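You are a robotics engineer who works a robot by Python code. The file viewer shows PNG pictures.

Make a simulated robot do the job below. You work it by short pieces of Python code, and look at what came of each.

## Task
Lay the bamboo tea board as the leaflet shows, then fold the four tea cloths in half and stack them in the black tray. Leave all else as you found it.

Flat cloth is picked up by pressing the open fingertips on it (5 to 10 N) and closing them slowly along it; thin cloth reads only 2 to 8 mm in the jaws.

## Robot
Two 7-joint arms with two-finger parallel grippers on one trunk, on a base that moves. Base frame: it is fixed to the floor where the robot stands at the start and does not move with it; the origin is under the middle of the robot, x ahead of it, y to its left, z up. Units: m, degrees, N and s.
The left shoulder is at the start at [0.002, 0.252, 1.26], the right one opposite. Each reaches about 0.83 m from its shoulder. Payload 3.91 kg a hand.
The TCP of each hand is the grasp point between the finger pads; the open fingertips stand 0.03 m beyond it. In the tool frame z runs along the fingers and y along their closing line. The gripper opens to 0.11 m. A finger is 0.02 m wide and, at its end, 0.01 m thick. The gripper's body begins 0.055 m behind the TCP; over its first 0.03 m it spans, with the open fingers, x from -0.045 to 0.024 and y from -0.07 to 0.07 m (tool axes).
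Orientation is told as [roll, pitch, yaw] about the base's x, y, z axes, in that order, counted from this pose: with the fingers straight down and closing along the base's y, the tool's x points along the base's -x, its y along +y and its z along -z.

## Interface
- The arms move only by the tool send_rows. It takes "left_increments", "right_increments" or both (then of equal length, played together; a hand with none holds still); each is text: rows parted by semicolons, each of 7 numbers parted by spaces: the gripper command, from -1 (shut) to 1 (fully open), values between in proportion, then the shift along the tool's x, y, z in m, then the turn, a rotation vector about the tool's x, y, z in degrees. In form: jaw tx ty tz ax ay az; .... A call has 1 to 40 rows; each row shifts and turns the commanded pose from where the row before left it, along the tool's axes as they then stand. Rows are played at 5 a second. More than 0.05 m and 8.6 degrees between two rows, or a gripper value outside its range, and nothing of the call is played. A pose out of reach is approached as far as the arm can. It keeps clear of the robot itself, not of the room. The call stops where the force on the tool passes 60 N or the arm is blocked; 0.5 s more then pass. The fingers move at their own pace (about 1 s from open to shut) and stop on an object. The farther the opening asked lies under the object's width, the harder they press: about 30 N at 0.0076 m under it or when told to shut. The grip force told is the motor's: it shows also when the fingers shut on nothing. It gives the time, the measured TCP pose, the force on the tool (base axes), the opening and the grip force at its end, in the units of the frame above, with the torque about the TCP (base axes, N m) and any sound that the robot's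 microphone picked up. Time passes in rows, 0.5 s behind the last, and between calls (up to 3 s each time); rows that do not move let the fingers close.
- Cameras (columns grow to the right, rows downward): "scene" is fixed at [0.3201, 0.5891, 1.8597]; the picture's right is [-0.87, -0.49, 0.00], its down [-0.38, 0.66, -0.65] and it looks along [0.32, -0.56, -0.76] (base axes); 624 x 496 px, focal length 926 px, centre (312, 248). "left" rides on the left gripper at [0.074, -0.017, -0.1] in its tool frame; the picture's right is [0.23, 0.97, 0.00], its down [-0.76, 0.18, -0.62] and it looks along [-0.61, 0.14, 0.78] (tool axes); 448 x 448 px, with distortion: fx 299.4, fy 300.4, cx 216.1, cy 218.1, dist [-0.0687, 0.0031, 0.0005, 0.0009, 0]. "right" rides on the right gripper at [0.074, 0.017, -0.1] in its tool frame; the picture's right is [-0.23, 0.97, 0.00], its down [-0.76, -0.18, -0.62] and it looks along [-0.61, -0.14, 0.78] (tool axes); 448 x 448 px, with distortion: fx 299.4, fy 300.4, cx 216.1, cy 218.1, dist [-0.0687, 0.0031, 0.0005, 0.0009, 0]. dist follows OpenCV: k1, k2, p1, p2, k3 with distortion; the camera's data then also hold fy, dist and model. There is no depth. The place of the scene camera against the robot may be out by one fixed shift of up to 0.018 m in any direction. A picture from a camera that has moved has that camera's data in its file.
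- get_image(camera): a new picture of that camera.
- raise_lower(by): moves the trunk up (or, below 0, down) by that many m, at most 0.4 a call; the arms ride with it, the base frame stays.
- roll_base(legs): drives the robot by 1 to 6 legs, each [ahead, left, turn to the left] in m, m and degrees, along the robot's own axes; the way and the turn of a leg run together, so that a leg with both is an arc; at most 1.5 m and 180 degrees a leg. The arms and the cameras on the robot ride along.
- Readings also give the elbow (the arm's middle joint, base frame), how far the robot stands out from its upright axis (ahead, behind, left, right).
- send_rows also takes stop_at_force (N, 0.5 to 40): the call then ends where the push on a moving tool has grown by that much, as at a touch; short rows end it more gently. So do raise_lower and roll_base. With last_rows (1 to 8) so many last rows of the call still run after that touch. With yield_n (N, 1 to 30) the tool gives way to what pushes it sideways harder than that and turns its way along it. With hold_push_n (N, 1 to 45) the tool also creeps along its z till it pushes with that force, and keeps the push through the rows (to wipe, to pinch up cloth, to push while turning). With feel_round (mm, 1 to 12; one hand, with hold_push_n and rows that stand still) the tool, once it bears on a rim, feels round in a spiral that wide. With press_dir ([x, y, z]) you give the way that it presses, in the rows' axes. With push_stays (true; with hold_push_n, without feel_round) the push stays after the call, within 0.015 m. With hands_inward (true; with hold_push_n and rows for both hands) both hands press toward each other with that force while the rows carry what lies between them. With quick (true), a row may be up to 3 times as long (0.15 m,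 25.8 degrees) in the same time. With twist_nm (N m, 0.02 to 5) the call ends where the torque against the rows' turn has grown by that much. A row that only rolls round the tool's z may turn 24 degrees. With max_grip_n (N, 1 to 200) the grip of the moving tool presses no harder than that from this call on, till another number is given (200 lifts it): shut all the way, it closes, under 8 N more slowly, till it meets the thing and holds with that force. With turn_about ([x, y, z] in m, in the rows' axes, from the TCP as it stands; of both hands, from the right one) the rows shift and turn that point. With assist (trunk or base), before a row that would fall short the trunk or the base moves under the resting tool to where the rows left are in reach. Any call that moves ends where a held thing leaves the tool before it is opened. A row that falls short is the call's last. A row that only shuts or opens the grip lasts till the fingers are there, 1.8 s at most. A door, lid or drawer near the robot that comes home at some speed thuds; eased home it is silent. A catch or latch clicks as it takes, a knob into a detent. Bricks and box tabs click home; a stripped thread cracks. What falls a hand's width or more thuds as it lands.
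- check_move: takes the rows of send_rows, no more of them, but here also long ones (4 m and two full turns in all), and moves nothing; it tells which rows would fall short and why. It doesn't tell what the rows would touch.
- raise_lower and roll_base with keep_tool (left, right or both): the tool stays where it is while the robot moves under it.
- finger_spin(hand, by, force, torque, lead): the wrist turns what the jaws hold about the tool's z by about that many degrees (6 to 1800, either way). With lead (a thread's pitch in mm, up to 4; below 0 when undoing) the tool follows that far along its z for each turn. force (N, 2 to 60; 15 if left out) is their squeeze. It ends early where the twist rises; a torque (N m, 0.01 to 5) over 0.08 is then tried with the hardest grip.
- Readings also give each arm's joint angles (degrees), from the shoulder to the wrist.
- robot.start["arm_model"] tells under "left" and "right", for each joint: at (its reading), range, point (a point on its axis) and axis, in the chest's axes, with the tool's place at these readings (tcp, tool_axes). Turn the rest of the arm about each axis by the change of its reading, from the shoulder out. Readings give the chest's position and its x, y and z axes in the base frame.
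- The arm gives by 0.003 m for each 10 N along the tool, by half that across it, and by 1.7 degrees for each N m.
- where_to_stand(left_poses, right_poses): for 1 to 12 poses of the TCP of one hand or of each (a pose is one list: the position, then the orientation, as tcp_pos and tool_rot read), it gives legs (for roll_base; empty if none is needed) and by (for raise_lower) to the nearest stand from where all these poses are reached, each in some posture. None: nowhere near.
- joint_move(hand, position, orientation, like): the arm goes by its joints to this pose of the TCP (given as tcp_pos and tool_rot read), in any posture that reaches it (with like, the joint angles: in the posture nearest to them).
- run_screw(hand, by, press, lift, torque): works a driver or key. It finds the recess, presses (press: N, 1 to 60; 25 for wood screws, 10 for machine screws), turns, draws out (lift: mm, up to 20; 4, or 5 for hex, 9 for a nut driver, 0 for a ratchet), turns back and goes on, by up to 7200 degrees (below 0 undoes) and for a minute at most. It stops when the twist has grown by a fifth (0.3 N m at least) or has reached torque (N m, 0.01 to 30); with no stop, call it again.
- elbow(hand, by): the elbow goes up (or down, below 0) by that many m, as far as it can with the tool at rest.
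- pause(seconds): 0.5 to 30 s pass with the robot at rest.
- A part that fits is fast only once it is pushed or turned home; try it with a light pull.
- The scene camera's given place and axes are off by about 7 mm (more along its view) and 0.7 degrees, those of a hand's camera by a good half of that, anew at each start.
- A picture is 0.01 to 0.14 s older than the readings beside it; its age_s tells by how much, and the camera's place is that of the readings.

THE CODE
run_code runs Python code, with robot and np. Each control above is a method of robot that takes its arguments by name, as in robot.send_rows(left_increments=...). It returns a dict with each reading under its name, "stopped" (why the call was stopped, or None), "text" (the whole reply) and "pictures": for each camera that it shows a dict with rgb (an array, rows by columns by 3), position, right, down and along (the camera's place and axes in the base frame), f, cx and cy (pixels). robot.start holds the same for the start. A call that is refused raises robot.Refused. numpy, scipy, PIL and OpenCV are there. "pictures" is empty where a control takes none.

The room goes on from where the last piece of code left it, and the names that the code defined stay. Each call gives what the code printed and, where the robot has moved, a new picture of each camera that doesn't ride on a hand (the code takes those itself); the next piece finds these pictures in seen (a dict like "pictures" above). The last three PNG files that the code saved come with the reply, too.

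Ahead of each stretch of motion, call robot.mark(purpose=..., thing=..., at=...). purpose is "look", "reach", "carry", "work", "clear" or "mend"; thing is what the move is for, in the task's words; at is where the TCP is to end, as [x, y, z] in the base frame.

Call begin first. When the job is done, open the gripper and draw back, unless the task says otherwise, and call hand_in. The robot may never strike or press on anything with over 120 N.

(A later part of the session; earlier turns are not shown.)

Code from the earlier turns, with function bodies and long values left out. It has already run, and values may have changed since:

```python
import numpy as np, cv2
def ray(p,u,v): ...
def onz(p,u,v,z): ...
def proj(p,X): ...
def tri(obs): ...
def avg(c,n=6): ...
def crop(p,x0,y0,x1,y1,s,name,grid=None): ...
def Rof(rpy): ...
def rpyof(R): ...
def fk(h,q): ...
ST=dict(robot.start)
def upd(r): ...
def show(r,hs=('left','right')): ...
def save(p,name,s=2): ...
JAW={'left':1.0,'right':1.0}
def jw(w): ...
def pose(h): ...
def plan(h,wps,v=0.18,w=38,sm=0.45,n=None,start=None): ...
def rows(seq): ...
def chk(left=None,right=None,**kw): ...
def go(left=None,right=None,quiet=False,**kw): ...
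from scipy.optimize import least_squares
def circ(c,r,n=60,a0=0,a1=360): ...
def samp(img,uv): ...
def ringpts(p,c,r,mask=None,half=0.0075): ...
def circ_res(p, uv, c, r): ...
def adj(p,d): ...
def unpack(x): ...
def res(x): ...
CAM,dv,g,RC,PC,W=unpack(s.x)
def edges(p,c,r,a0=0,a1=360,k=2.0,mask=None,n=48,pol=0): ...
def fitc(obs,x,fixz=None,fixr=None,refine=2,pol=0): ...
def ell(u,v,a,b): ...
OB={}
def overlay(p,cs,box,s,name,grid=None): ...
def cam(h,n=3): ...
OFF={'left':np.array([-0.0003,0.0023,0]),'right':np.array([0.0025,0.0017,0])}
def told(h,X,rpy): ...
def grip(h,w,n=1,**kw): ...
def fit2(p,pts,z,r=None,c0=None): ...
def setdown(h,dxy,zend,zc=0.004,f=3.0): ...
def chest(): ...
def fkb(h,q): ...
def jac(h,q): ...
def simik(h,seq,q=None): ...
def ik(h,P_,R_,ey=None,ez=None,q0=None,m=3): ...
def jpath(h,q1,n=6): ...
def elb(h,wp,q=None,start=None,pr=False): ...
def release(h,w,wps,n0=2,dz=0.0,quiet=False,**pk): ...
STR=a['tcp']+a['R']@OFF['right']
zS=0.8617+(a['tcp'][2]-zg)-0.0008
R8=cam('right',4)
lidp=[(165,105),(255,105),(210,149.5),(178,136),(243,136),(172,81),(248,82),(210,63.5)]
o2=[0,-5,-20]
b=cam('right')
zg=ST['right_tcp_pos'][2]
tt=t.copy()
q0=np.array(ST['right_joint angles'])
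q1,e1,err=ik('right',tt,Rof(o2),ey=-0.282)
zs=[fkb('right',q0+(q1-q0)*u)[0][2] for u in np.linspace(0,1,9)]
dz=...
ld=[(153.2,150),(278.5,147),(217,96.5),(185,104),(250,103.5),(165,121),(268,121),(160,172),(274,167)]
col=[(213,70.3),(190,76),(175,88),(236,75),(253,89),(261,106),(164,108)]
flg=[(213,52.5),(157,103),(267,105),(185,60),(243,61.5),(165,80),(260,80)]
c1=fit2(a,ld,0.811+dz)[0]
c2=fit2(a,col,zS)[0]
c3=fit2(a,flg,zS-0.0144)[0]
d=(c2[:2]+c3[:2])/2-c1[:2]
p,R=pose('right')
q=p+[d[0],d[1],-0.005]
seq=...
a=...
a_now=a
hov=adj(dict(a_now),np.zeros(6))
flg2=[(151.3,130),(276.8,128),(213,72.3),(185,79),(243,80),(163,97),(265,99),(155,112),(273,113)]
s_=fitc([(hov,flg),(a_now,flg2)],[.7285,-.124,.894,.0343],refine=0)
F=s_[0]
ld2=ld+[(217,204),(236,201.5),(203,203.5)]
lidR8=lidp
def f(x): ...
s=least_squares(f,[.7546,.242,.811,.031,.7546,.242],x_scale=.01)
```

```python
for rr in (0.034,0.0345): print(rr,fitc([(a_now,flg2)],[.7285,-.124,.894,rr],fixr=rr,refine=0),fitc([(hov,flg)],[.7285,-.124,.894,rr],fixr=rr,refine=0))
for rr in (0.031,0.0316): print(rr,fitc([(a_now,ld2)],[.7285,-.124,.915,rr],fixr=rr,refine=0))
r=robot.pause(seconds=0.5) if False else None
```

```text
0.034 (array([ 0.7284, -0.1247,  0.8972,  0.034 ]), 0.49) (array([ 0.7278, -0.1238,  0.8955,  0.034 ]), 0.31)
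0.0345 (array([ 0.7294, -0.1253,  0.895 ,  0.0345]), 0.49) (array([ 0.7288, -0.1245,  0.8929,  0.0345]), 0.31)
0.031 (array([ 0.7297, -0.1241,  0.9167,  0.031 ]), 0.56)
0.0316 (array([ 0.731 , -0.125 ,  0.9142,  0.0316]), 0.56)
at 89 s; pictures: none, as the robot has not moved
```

```python
def both(sl,sr,**kw):
    n=max(len(sl),len(sr)); sl=sl+[sl[-1]]*(n-len(sl)); sr=sr+[sr[-1]]*(n-len(sr)); a_,b_=rows(sl),rows(sr)
    for i in range(0,n-1,40):
        r=upd(robot.send_rows(left_increments=';'.join(a_[i:i+40]),right_increments=';'.join(b_[i:i+40]),**kw))
        if r['stopped']: break
    JAW['left']=sl[-1][2]; JAW['right']=sr[-1][2]; show(r); return r
def relseq(h,w,wps,n0=2,dz=0.0,**pk):
    p,R=pose(h); j0=JAW[h]; JAW[h]=jw(w)
    sq=[(p+[0,0,dz*k/n0],R,JAW[h]) for k in range(n0)]+plan(h,wps,start=(p+[0,0,dz],R),**pk); JAW[h]=j0; return sq
p0,_=pose('right'); o=[0,-3,-30]
wp=[(p0+[0,0,0.035],None,0.045),([0.83,-0.10,0.985],o,0.075),([0.866,-0.09,0.925],o,0.075)]
E,Q=elb('right',wp); print(chk(right=wp))
oL=[0,0,-15]; Lw=[([0.69,0.30,0.98],oL,0.075),([0.675,0.242,0.925],oL,0.075)]
elb('left',Lw); print(chk(left=Lw))
if E[:,1].min()>-0.315:
    robot.mark(purpose='reach',thing='tea cups',at=[0.872,-0.093,0.847])
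    r=both(plan('left',Lw),relseq('right',0.04,wp,dz=-0.0007))
    R9=cam('right',4); L6=cam('left',4)
    overlay(R9,[np.r_[OB['cupB'][0][:2],0.838,0.027]],(0,0,448,260),3,'r.png',20); overlay(L6,[np.r_[OB['cupC'][0][:2],0.838,0.027]],(0,0,448,260),3,'l.png',20)
```

```text
right elbow y -0.297 -0.203 z min 1.07 err 0.0 qend [  50.   35.  -38.   83.   47. -100.   57.] elb end [ 0.5759 -0.2033  1.0696]
['every row is in reach']
left elbow y 0.549 0.757 z min 1.103 err 0.0 qend [ 67.  18. -85. 110.  62. -95.  74.] elb end [0.6436 0.5488 1.1031]
['every row is in reach']
t 92.4 stopped None base [0.3589, 0.2203, 0.4]
  left [0.6748, 0.242, 0.926] [0.2, -0.1, -14.8] F [0.0, 0.1, -0.1] M [-0.02, -0.01, -0.01] w 0.0751 0.0 elb [0.644, 0.5479, 1.1032] q [67.4, 17.8, -85.2, 109.9, 62.1, -95.1, 74.4]
  right [0.8658, -0.0905, 0.9253] [0.4, -3.2, -30.1] F [-0.2, 0.3, 0.2] M [-0.05, -0.03, 0.01] w 0.0762 0.1 elb [0.5779, -0.2169, 1.0859] q [53.0, 37.9, -44.8, 83.6, 52.5, -96.7, 59.6]
  | left joints allow a turn about the tool's z of: [250.0, -110.0]
  | right joints allow a turn about the tool's z of: [170.0, -240.0]
at 92 s; pictures: scene, r.png, l.png
```

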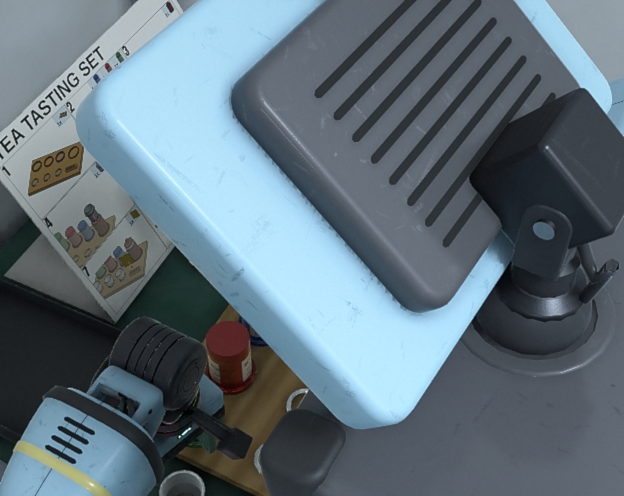

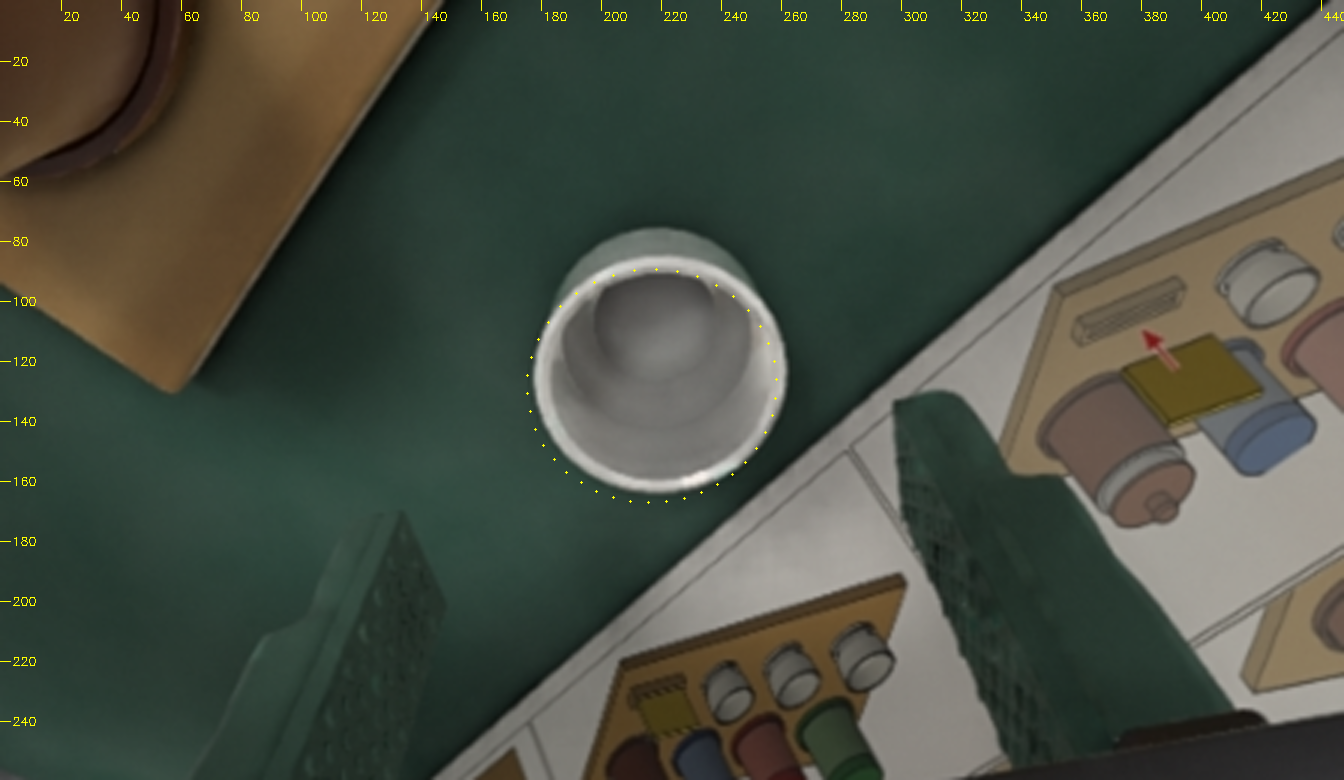

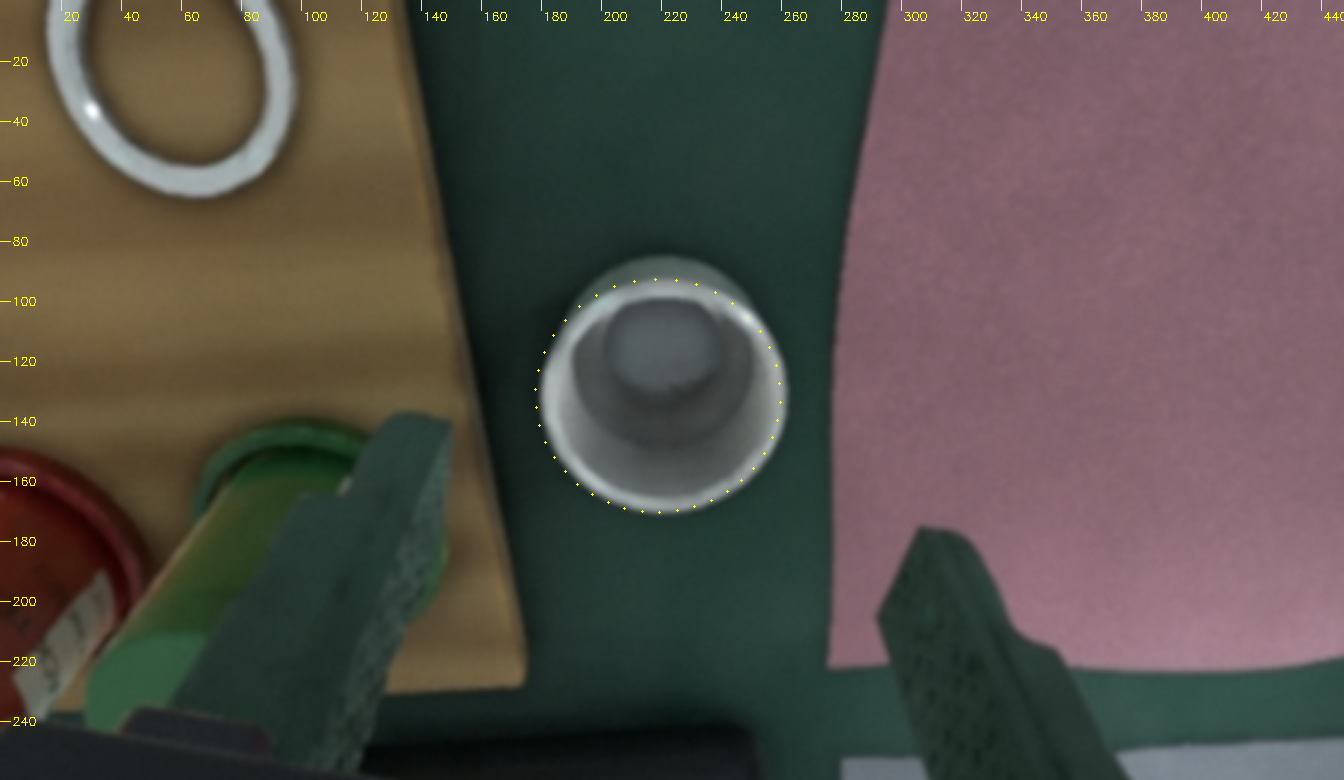

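```python
cB=fit2(R9,[(177.3,125),(262,123),(219,84.5),(219,164),(190,96),(249,96),(190,153),(249,152)],0.838)[0]
cC=fit2(L6,[(179.7,132),(262,131),(221,92.3),(221,170.7),(192,103),(250,103),(192,160),(250,160)],0.838)[0]; print(cB,cC)
oL=[0,0,-22]; o=[0,-3,-30]
gL=told('left',[cC[0],cC[1],0.852],oL); gR=told('right',[cB[0],cB[1],0.850],o)
robot.mark(purpose='reach',thing='tea cups',at=gL.tolist())
r=go(left=[(gL+[0,0,0.035],oL,0.068,0.1),(gL,None,None,0.08)],right=[(gR+[0,0,0.035],o,0.072,0.1),(gR,None,None,0.08)])
r=upd(robot.send_rows(left_increments='-1 0 0 0 0 0 0',right_increments='-1 0 0 0 0 0 0',max_grip_n=12)); show(r); JAW.update(left=-1,right=-1)
zgL=ST['left_tcp_pos'][2]; zgR=ST['right_tcp_pos'][2]
if 0.048<ST['left_gripper_width']<0.057:
    t=told('left',[RC['w1'][0],RC['w1'][1]+0.002,zgL+0.042],oL)
    wp=[(gL+[0,0,0.055],None,None),([t[0],t[1],zgL+0.058],oL,None),(t,None,None,0.1)]
    elb('left',wp); print(chk(left=wp))
    robot.mark(purpose='carry',thing='tea cup',at=[t[0],t[1],zgL+0.016])
    r=go(left=wp)
    a=cam('left',4); dz=a['tcp'][2]-zgL; tc=a['tcp']+a['R']@OFF['left']
    overlay(a,[np.r_[tc[:2],0.838+dz,0.027],np.r_[RC['w1'][:2],0.8235,0.0237]],(135,50,320,230),7,'a.png',10); save(a,'c.png')
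```

```text
[ 0.8715 -0.0895  0.0271] [0.6788 0.2422 0.0274]
t 94.3 stopped None base [0.3589, 0.2203, 0.4]
  left [0.6779, 0.2399, 0.8519] [0.0, -0.2, -22.1] F [0.2, 0.0, 0.0] M [0.0, 0.03, 0.0] w 0.0682 0.0 elb [0.6279, 0.5431, 1.076] q [62.5, 16.9, -90.5, 101.7, 55.6, -86.5, 63.4]
  right [0.873, -0.0926, 0.8498] [0.0, -3.0, -30.0] F [-0.5, 0.3, 0.4] M [-0.05, -0.05, 0.01] w 0.0731 0.0 elb [0.5759, -0.1959, 1.0639] q [49.8, 33.7, -46.9, 72.7, 48.4, -87.3, 55.1]
  | left joints allow a turn about the tool's z of: [250.0, -150.0]
  | right joints allow a turn about the tool's z of: [170.0, -230.0]
t 95.8 stopped None base [0.3589, 0.2203, 0.4]
  left [0.6778, 0.2399, 0.852] [0.0, -0.2, -22.1] F [0.1, 0.1, -0.1] M [0.0, 0.03, 0.01] w 0.0512 12.0 elb [0.6279, 0.5431, 1.076] q [62.5, 16.9, -90.5, 101.7, 55.6, -86.6, 63.4]
  right [0.8725, -0.0924, 0.8501] [0.0, -3.0, -30.0] F [-0.1, 0.1, 0.3] M [-0.01, -0.03, 0.02] w 0.052 11.4 elb [0.5759, -0.1959, 1.0639] q [49.8, 33.8, -46.9, 72.8, 48.4, -87.4, 55.1]
  | left joints allow a turn about the tool's z of: [250.0, -150.0]
  | right joints allow a turn about the tool's z of: [170.0, -230.0]
left elbow y 0.451 0.544 z min 1.073 err 0.0 qend [ 63.   1. -91. 102.  56. -95.  77.] elb end [0.6344 0.4506 1.0732]
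['every row is in reach']
t 97.8 stopped None base [0.3589, 0.2203, 0.4]
  left [0.6096, 0.1434, 0.8941] [-0.4, 0.1, -22.2] F [0.1, 0.2, -0.4] M [0.0, 0.01, -0.01] w 0.0512 11.8 elb [0.634, 0.452, 1.0719] q [62.4, 1.2, -90.9, 102.1, 56.1, -95.1, 76.9]
  | left joints allow a turn about the tool's z of: [260.0, -110.0]
at 98 s; pictures: scene, a.png, c.png
```

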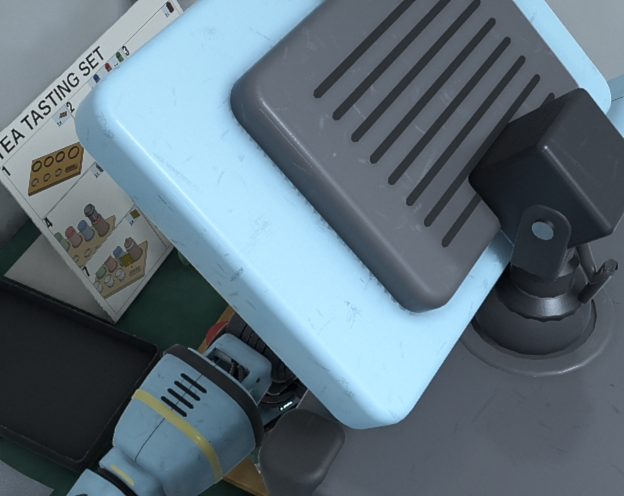

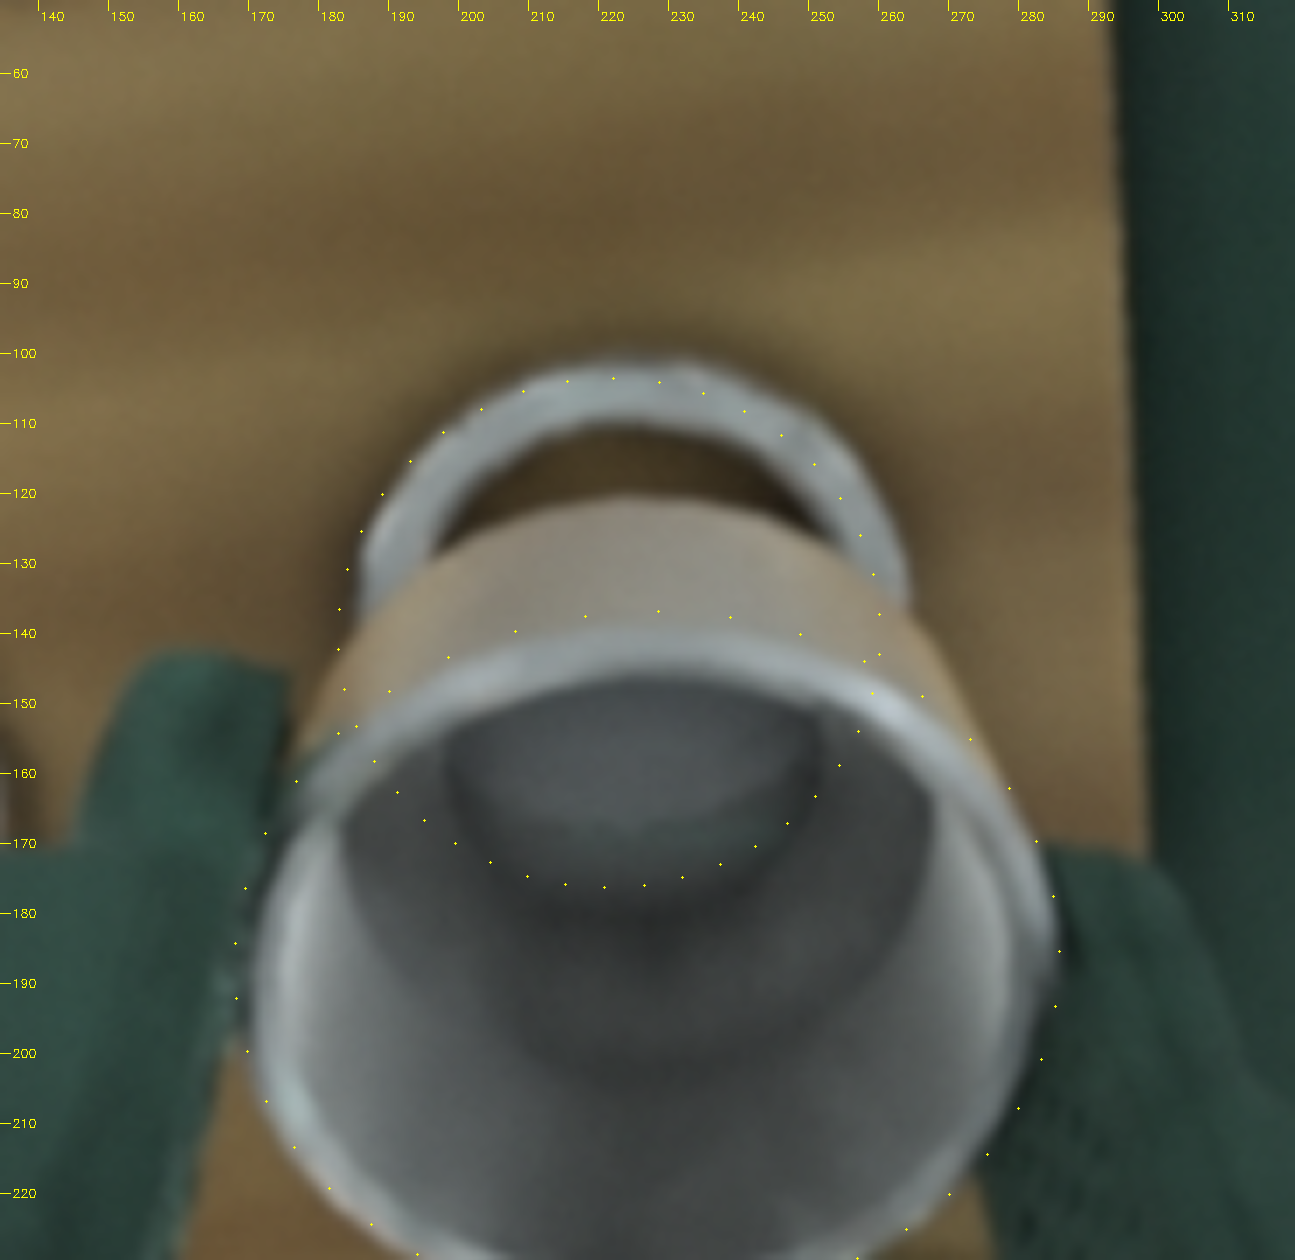

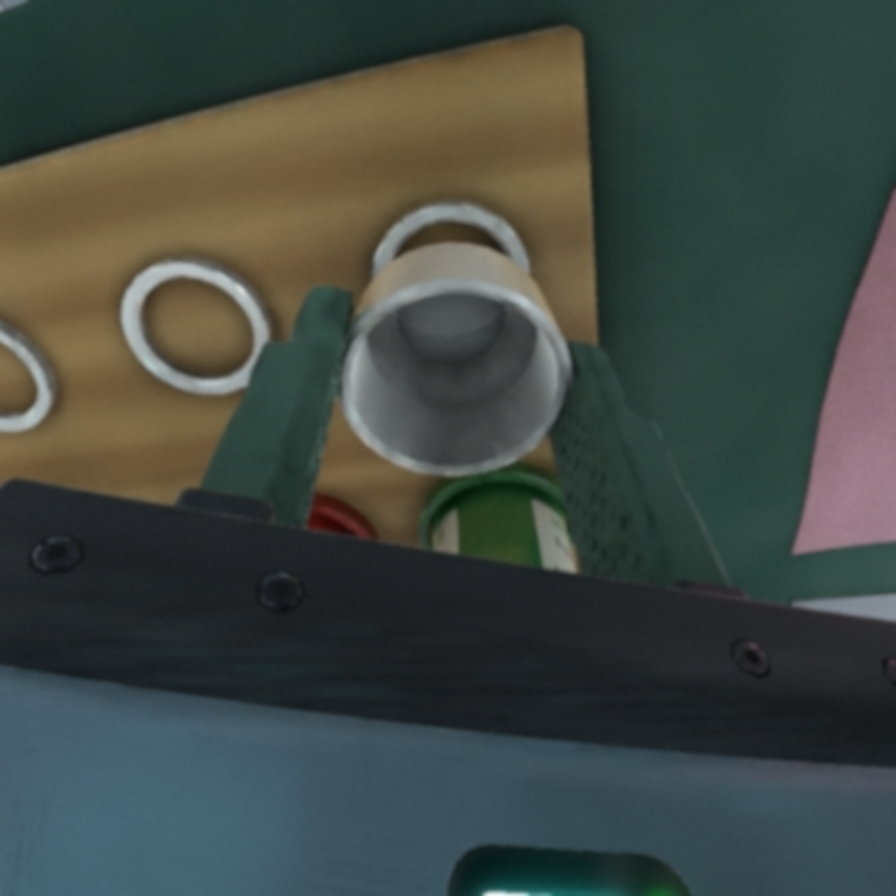

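```python
band=[(225,105.3),(212,107.5),(203,112.3),(195,120.5),(190.5,131),(238,107.5),(247,112.3),(254.5,120),(259.5,131)]
rim=[(170,193),(285.5,188),(228,139.5),(227,237.5),(190,151),(267,150),(183,222),(266,223)]
c1=fit2(a,band,0.8205,0.0217); c2=fit2(a,rim,0.838+dz); print(c1,fit2(a,band,0.8205),c2,tc)
d=c1[0][:2]-c2[0][:2]; print(d)
def setdown2(h,d,zmid,zend,f=3.0):
    p,R=pose(h); q=p+[d[0],d[1],-0.005]; j=JAW[h]
    n1=max(1,int(np.ceil((q[2]-zmid)/0.005))); n2=int(np.ceil((zmid-zend)/0.0027))
    seq=[(p,R,j),(q,R,j)]+[(np.r_[q[:2],z],R,j) for z in list(np.linspace(q[2],zmid,n1+1)[1:])+list(np.linspace(zmid,zend,n2+1)[1:])]
    r=upd(robot.send_rows(**{h+'_increments':';'.join(rows(seq))},stop_at_force=f)); show(r,(h,)); return r
if np.linalg.norm(d)<0.004:
    r=setdown2('left',d,zgL+0.025,zgL+0.010)
    a=cam('left',4); crop(a,135,50,320,230,5,'a.png',10); print(a['tcp'][2]-zgL)
```

```text
(array([0.6111, 0.1452, 0.0217]), 0.12) (array([0.6115, 0.1452, 0.022 ]), 0.06) (array([0.6114, 0.1454, 0.0268]), 0.39) [0.6107 0.1454 0.8941]
[-0.0003 -0.0002]
t 100.1 stopped stopped in row 9 (left hand): the force on the tool changed by as much as was asked; the commanded pose now lies on the row's line, as far along as the tool got base [0.3589, 0.2203, 0.4]
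  left [0.6101, 0.1433, 0.8702] [-0.3, 0.1, -22.1] F [-0.2, 0.1, 0.3] M [0.0, 0.0, 0.02] w 0.0512 11.7 elb [0.6299, 0.4522, 1.0661] q [61.3, 1.2, -93.2, 99.5, 54.6, -91.9, 75.9]
  | left joints allow a turn about the tool's z of: [260.0, -120.0]
  | stopped in row 9 (left hand): the force on the tool changed by as much as was asked; the commanded pose now lies on the row's line, as far along as the tool got
0.018199999999999994
at 100 s; pictures: scene, a.png
```

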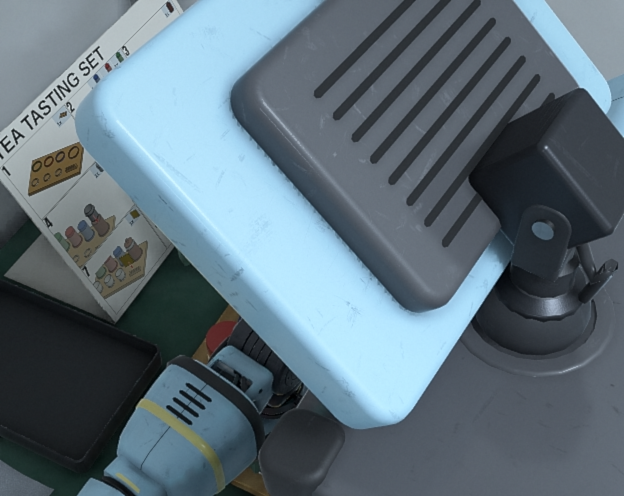

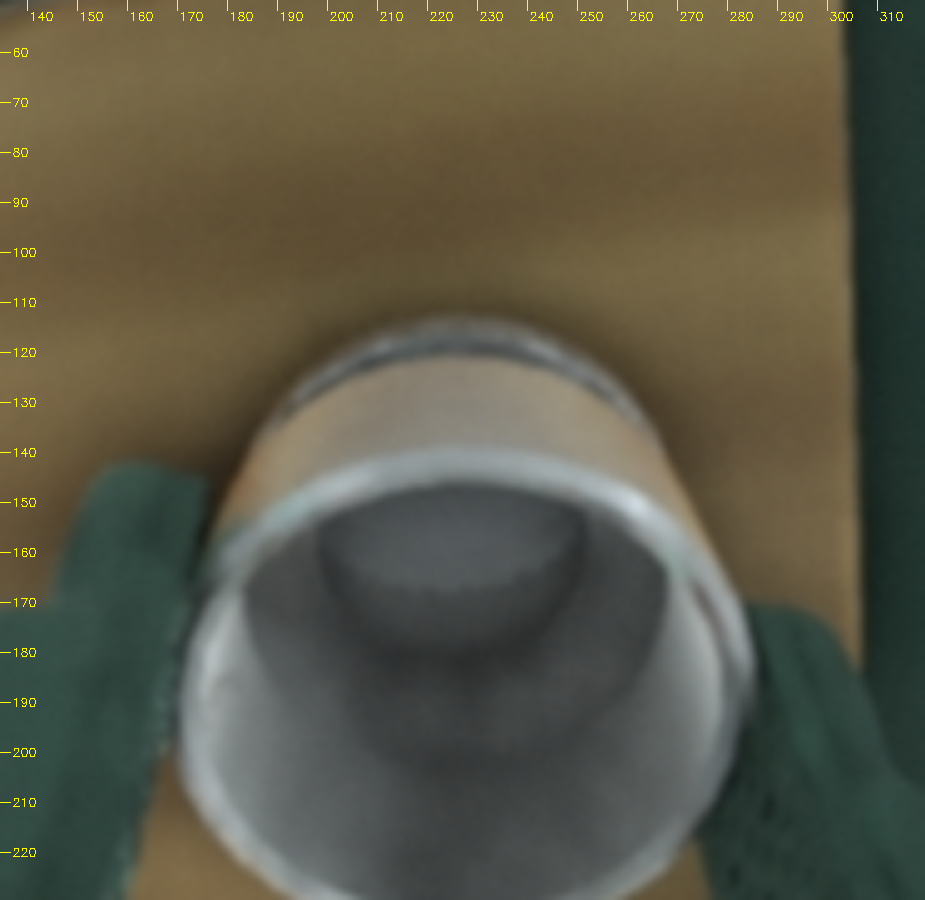

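```python
pL,_=pose('left'); pR,_=pose('right'); o2=[0,-3,-5]
t=told('right',[RC['w2'][0]+0.002,RC['w2'][1],zgR+0.042],o2)
Lw=[(pL+[0,0,0.06],None,0.068),([0.66,0.44,1.0],[0,0,0],0.075)]
Rw=[(pR+[0,0,0.115],None,None),([t[0]+0.015,t[1]-0.008,0.965],o2,None),([t[0],t[1],0.925],o2,None),(t,None,None,0.1)]
elb('left',Lw); E,Q=elb('right',Rw); print(chk(Lw,Rw))
sl=relseq('left',0.068,Lw,dz=-0.0005); sr=plan('right',Rw); sr=[sr[0]]*2+sr
print(min(np.linalg.norm(sl[min(i,len(sl)-1)][0]-sr[i][0]) for i in range(len(sr))))
if E[:,1].min()>-0.31:
    robot.mark(purpose='carry',thing='tea cup',at=[t[0],t[1],zgR+0.016])
    r=both(sl,sr)
    a=cam('right',4); dz=a['tcp'][2]-zgR; tc=a['tcp']+a['R']@OFF['right']
    overlay(a,[np.r_[tc[:2],0.838+dz,0.027],np.r_[RC['w2'][:2],0.8205,0.0217]],(125,60,310,240),7,'a.png',10); save(a,'c.png')
    L7=cam('left',4); save(L7,'l.png')
```

```text
left elbow y 0.452 0.728 z min 1.066 err 0.0 qend [ 68.  54. -72. 133.  74. -97.  75.] elb end [0.5516 0.7277 1.1623]
right elbow y -0.24 -0.196 z min 1.024 err 0.0 qend [  33.   40.  -59.  132.   41. -104.   77.] elb end [ 0.4975 -0.2251  1.0242]
['every row is in reach', 'right hand would fall short: row 13, 14, 15, 16 (row 13: the arm would meet the other arm; short by 0.026 m and 1.0 degrees; another posture of the arm reaches the last pose; with assist the robot looks for a place from which the rows are in reach)']
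0.35301915418254826
t 104.9 stopped None base [0.3589, 0.2203, 0.4]
  left [0.6597, 0.4394, 1.0018] [0.1, 0.1, -0.2] F [0.0, 0.1, -0.1] M [0.0, 0.0, -0.01] w 0.0741 0.2 elb [0.556, 0.7291, 1.1758] q [71.9, 54.7, -76.5, 133.1, 74.9, -94.5, 75.5]
  right [0.6198, 0.0559, 0.8942] [-0.1, -3.2, -5.1] F [-0.2, -0.4, -0.1] M [0.06, -0.02, 0.01] w 0.052 11.1 elb [0.532, -0.2409, 1.063] q [45.0, 44.1, -72.3, 132.0, 46.5, -97.3, 84.4]
  | left joints allow a turn about the tool's z of: [250.0, -100.0]
  | right joints allow a turn about the tool's z of: [110.0, -290.0]
at 105 s; pictures: scene, a.png, c.png, l.png
```

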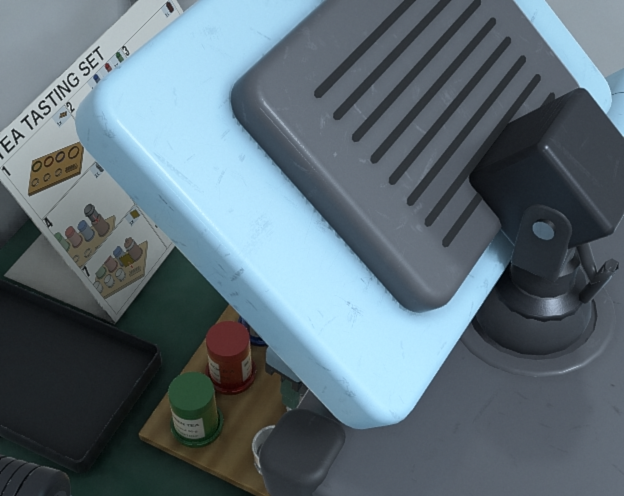

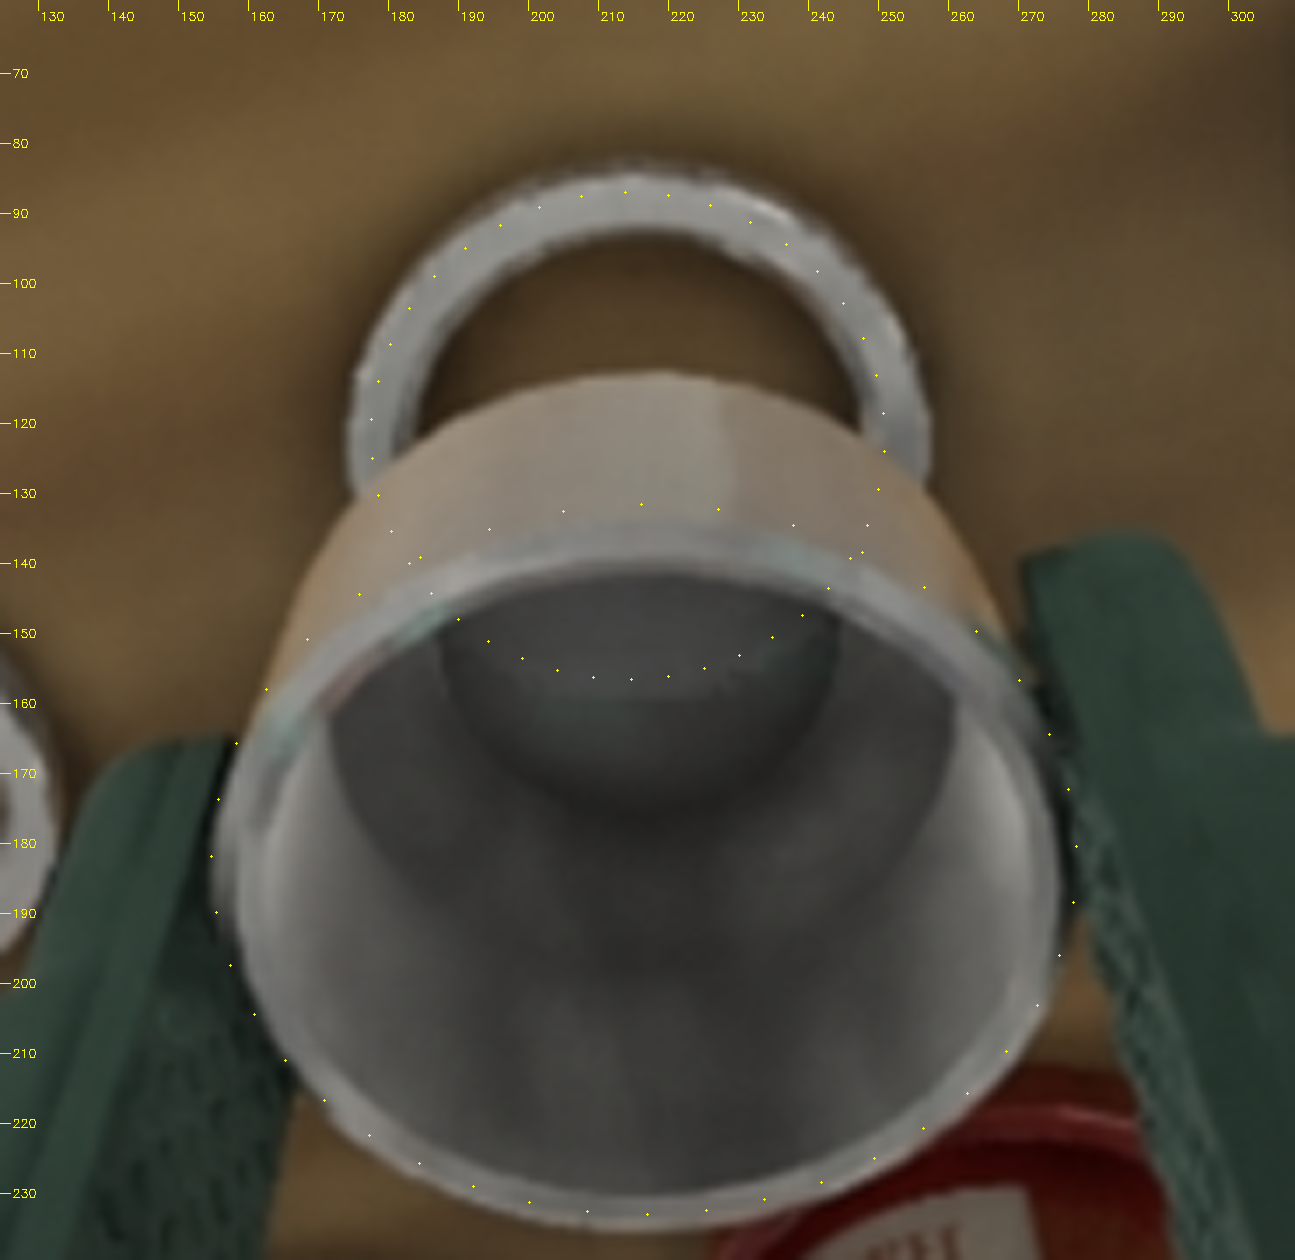

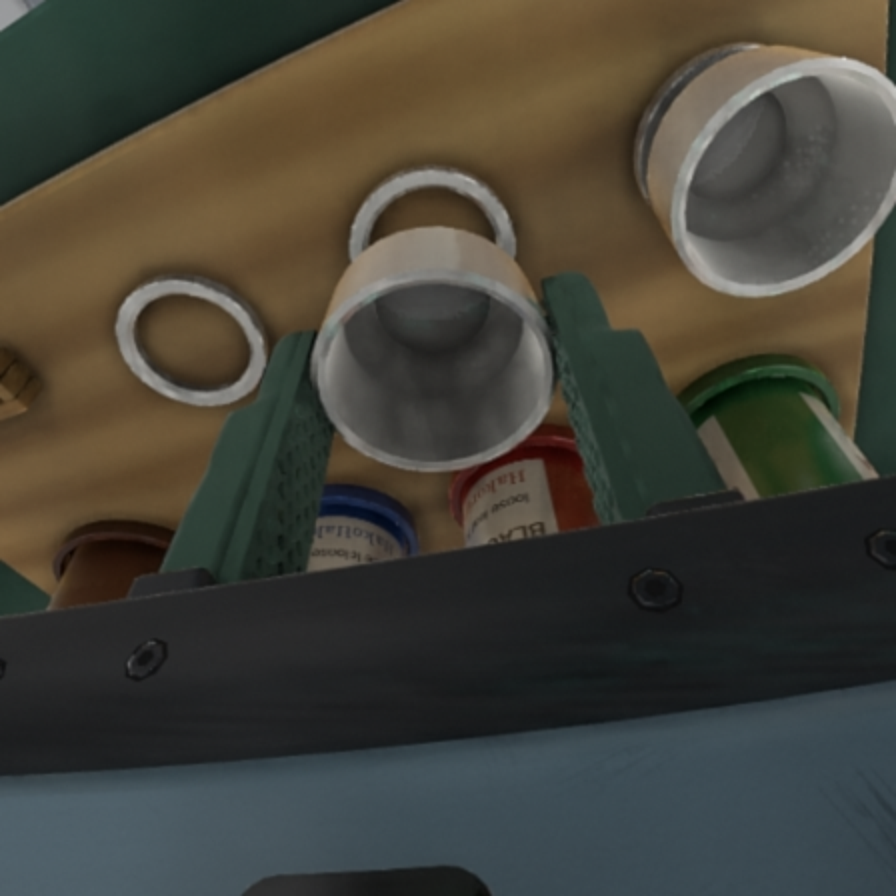

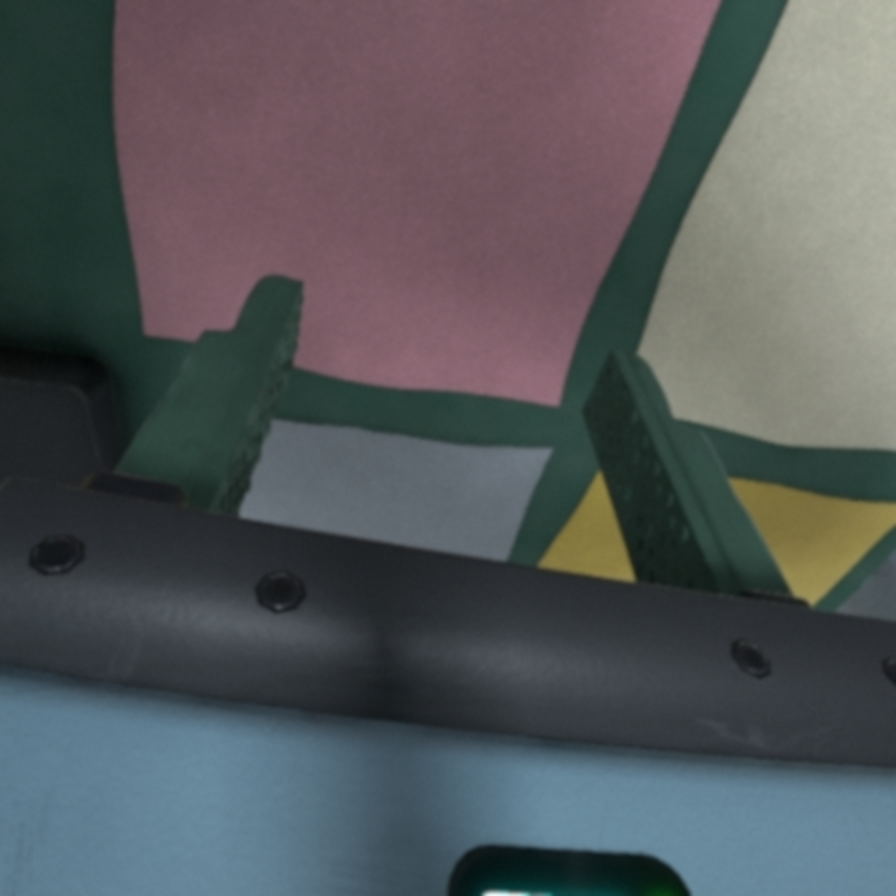

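```python
band=[(216,87),(200,90),(188,98),(181,108),(178.3,121),(232,90),(243,98),(250,109),(252.8,122)]
rim=[(154.8,183),(276.5,185),(217,134),(216,235.5),(175,146),(258,146),(172,219),(261,219)]
c1=fit2(a,band,0.8205,0.0217); c2=fit2(a,rim,0.838+dz); print(c1,fit2(a,band,0.8205),c2,tc)
print('w1 cup',fitc([(a,[(336,105),(372,148),(420,28),(375,47),(430,125),(345,75)])],[.611,.145,.853,.027],fixr=0.0268,refine=0))
d=c1[0][:2]-c2[0][:2]; print(d)
if np.linalg.norm(d)<0.004:
    r=setdown2('right',d,zgR+0.025,zgR+0.010)
    a=cam('right',4); save(a,'c.png'); print(a['tcp'][2]-zgR)
```

```text
(array([0.6151, 0.0585, 0.0217]), 0.19) (array([0.6155, 0.0583, 0.0221]), 0.1) (array([0.6184, 0.0573, 0.0272]), 0.36) [0.6175 0.0578 0.8941]
w1 cup (array([0.6114, 0.1447, 0.8565, 0.0268]), 1.41)
[-0.0034  0.0012]
t 107.2 stopped stopped in row 9 (right hand): the force on the tool changed by as much as was asked; the commanded pose now lies on the row's line, as far along as the tool got base [0.3588, 0.2203, 0.4]
  right [0.6166, 0.0563, 0.8684] [-0.1, -3.1, -5.1] F [0.0, -0.3, -0.2] M [0.05, 0.01, 0.01] w 0.052 11.8 elb [0.5231, -0.2401, 1.0549] q [42.6, 43.8, -73.9, 129.3, 43.0, -94.2, 83.3]
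  | right joints allow a turn about the tool's z of: [120.0, -290.0]
  | stopped in row 9 (right hand): the force on the tool changed by as much as was asked; the commanded pose now lies on the row's line, as far along as the tool got
0.018299999999999983
at 107 s; pictures: scene, c.png
```

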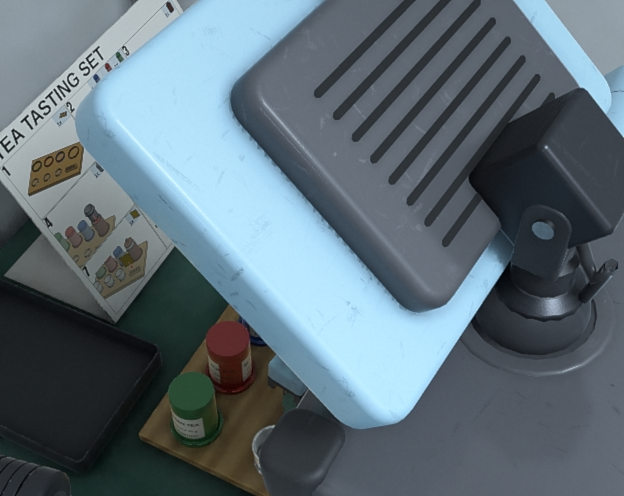

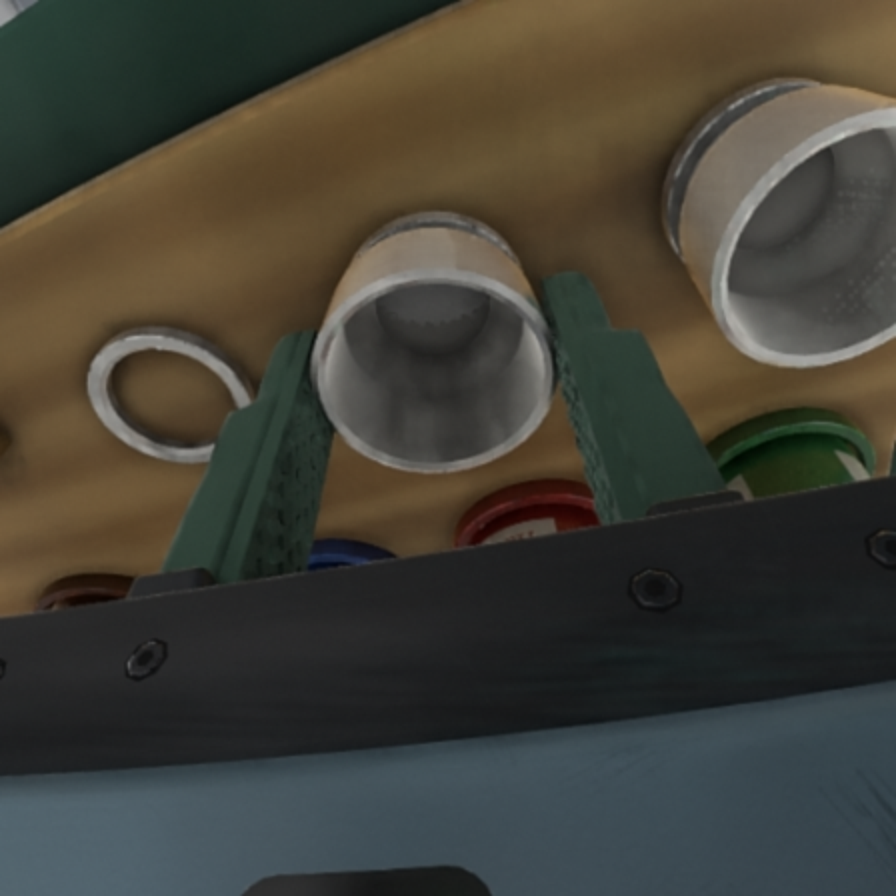

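```python
pR,_=pose('right')
robot.mark(purpose='reach',thing='tea cup',at=[0.674,-0.239,0.85])
r=release('right',0.066,[(pR+[0,0,0.035],None,0.066),(pR+[-0.005,-0.02,0.075],[0,-5,-10],0.074)],dz=-0.0008)
o=[0,-12,-35]; Pp=np.array([0.660,-0.232,0.925])
for ey in (-0.30,-0.28,-0.26): print(ik('right',Pp,Rof(o),ey=ey))
q1=ik('right',Pp,Rof(o),ey=-0.28)[0]; jpath('right',q1,7)
```

```text
t 109.6 stopped None base [0.3589, 0.2203, 0.4]
  right [0.6114, 0.0365, 0.9432] [0.1, -5.0, -9.8] F [-0.5, -0.5, 0.1] M [0.08, -0.07, 0.02] w 0.0729 0.0 elb [0.529, -0.2581, 1.0791] q [46.2, 47.7, -66.6, 140.4, 51.1, -103.1, 90.7]
  | right joints allow a turn about the tool's z of: [90.0, -280.0]
(array([-10.052 ,  52.9152,  10.5758, 124.3138,  45.1629, -95.2369,
        55.4091]), array([ 0.3363, -0.3   ,  1.0641]), 0.0002534462340003523)
(array([ -8.2265,  47.2327,  12.7366, 124.3135,  41.7906, -99.5119,
        50.8654]), array([ 0.3358, -0.28  ,  1.0394]), 0.000221639698754662)
(array([  -6.4663,   42.1092,   14.7357,  124.3133,   38.3902, -103.149 ,
         46.461 ]), array([ 0.3375, -0.26  ,  1.0186]), 0.000198933138257081)
   [0.6118 0.037  0.9438] [  0.  -5. -10.] elb [ 0.529  -0.2573  1.0795] wr [0.5953 0.0394 1.133 ]
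   [0.6378 0.026  0.9446] [  4.  -6. -13.] elb [ 0.5024 -0.2595  1.0608] wr [0.6161 0.0182 1.1332]
   [ 0.6606 -0.0005  0.9426] [  6.  -7. -17.] elb [ 0.4728 -0.2626  1.0464] wr [ 0.6336 -0.0129  1.1303]
   [ 0.6771 -0.0417  0.9378] [  7.  -8. -22.] elb [ 0.4405 -0.2664  1.0366] wr [ 0.6453 -0.053   1.1248]
   [ 0.6839 -0.0959  0.9314] [  6.  -9. -27.] elb [ 0.4065 -0.2708  1.032 ] wr [ 0.6491 -0.1006  1.1182]
   [ 0.6786 -0.1605  0.9261] [  4. -10. -31.] elb [ 0.3712 -0.2754  1.0329] wr [ 0.6434 -0.1535  1.1127]
   [ 0.66  -0.232  0.925] [ -0. -12. -35.] elb [ 0.3358 -0.28    1.0394] wr [ 0.6276 -0.2094  1.1109]
at 110 s; pictures: scene
```

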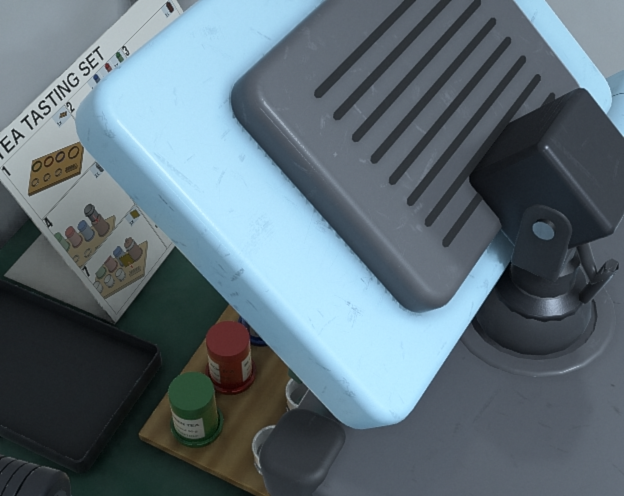

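```python
OBS=[(0.7285,-0.124,0.0345,0.916),(0.7285,-0.124,0.01,0.936),(0.730,-0.023,0.028,0.895),(0.727,0.064,0.028,0.895),(0.7227,0.151,0.028,0.895),(0.611,0.145,0.027,0.856),(0.615,0.058,0.027,0.856)]
def handpts(p,R,w,h):
    P_=[[x,s*(w/2+d),z] for x in(-.01,.01) for s in(-1,1) for d,z in((0,.033),(.012,.033),(.02,.01),(.02,-.03))]
    P_+=[[x,y,-0.055] for x in(-.045,-.01,.024) for y in np.linspace(-.07,.07,7)]
    P_+=[[0.074+a_,(0.017 if h=='right' else -0.017)+b_,-0.1+c_] for a_ in(-.02,.025) for b_ in(-.022,.022) for c_ in(-.01,.02)]
    return p+np.array(P_)@R.T
def clear(pts,obs=None):
    m=9
    for x,y,r_,z in (obs or OBS):
        dh=np.hypot(pts[:,0]-x,pts[:,1]-y)-r_; dv=pts[:,2]-z
        m=min(m,np.min(np.where((dh>0)&(dv>0),np.hypot(dh,dv),np.maximum(dh,dv))))
    return m
def jclear(h,q1,w):
    q0=np.array(ST[h+'_joint angles']); return min(clear(handpts(*fkb(h,q0+(q1-q0)*u)[:2],w,h)) for u in np.linspace(0,1,25))
def sclear(h,sq): return min(clear(handpts(p,R,(j+1)*0.055 if j>-1 else 0.055,h)) for p,R,j in sq)
o=[0,-12,-40]
for Pp in ([0.64,-0.225,0.96],[0.645,-0.228,0.97],[0.635,-0.225,0.95]):
    q1,e1,err=ik('right',np.array(Pp),Rof(o),ey=-0.275); print(Pp,q1.round(0),e1,round(err,3),jclear('right',q1,0.073))
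Pp=np.array([0.64,-0.225,0.96]); q1=ik('right',Pp,Rof(o),ey=-0.275)[0]
wp=[([0.672,-0.239,0.89],o,None),([0.674,-0.239,0.85],o,None),([0.674,-0.239,0.89],o,None),([0.625,-0.15,0.91],[0,-12,-25],None),([0.62,-0.028,0.91],[0,-12,-15],None),([0.62,-0.028,0.866],None,None)]
elb('right',wp,q=q1,start=(Pp,Rof(o))); print(sclear('right',plan('right',wp,start=(Pp,Rof(o)))))
```

```text
[0.64, -0.225, 0.96] [  -9.   45.   18.  131.   43. -108.   56.] [ 0.332  -0.275   1.0344] 0.0 0.011555254074816853
[0.645, -0.228, 0.97] [  -6.   45.   19.  131.   44. -110.   55.] [ 0.3408 -0.275   1.0334] 0.0 0.009828717880214203
[0.635, -0.225, 0.95] [ -11.   45.   18.  131.   42. -106.   56.] [ 0.3226 -0.275   1.0359] 0.0 0.0033542144921306916
right elbow y -0.275 -0.21 z min 0.979 err 0.0 qend [  -1.   35.  -24.  135.   18. -102.   55.] elb end [ 0.3516 -0.2098  0.9785]
0.004458422586526931
at 110 s; pictures: none, as the robot has not moved
```

```python
Pp=np.array([0.635,-0.22,0.972]); q1,e1,err=ik('right',Pp,Rof(o),ey=-0.28); cl=jclear('right',q1,0.073); print(q1.round(0),e1,err,cl)
print([round(clear(handpts(p,R,0.073,'right')),3) for p,R,j in plan('right',wp,start=(Pp,Rof(o)))])
if cl>0.015 and err<0.5:
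    r=upd(robot.joint_move(hand='right',position=Pp.tolist(),orientation=o,like=q1.round(1).tolist())); show(r,('right',))
    R10=cam('right',4); overlay(R10,[np.r_[OB['cupA'][0][:2],0.838,0.027]],(0,0,448,300),3,'r.png',20)
```

```text
[  -9.   47.   19.  133.   45. -110.   58.] [ 0.3326 -0.28    1.0398] 0.00023375360549593235 0.020165962894354246
[np.float64(0.056), np.float64(0.052), np.float64(0.043), np.float64(0.037), np.float64(0.027), np.float64(0.02), np.float64(0.022), np.float64(0.021), np.float64(0.015), np.float64(0.028), np.float64(0.048), np.float64(0.05), np.float64(0.041), np.float64(0.019), np.float64(0.008), np.float64(0.005)]
t 113.7 stopped None base [0.3589, 0.2203, 0.4]
  right [0.6354, -0.2202, 0.9742] [0.1, -12.0, -39.8] F [-0.4, -0.3, 0.2] M [0.04, -0.06, 0.05] w 0.0729 0.0 elb [0.3298, -0.314, 1.0861] q [-13.9, 56.5, 17.9, 133.4, 51.3, -101.7, 65.5]
at 114 s; pictures: scene, r.png
```

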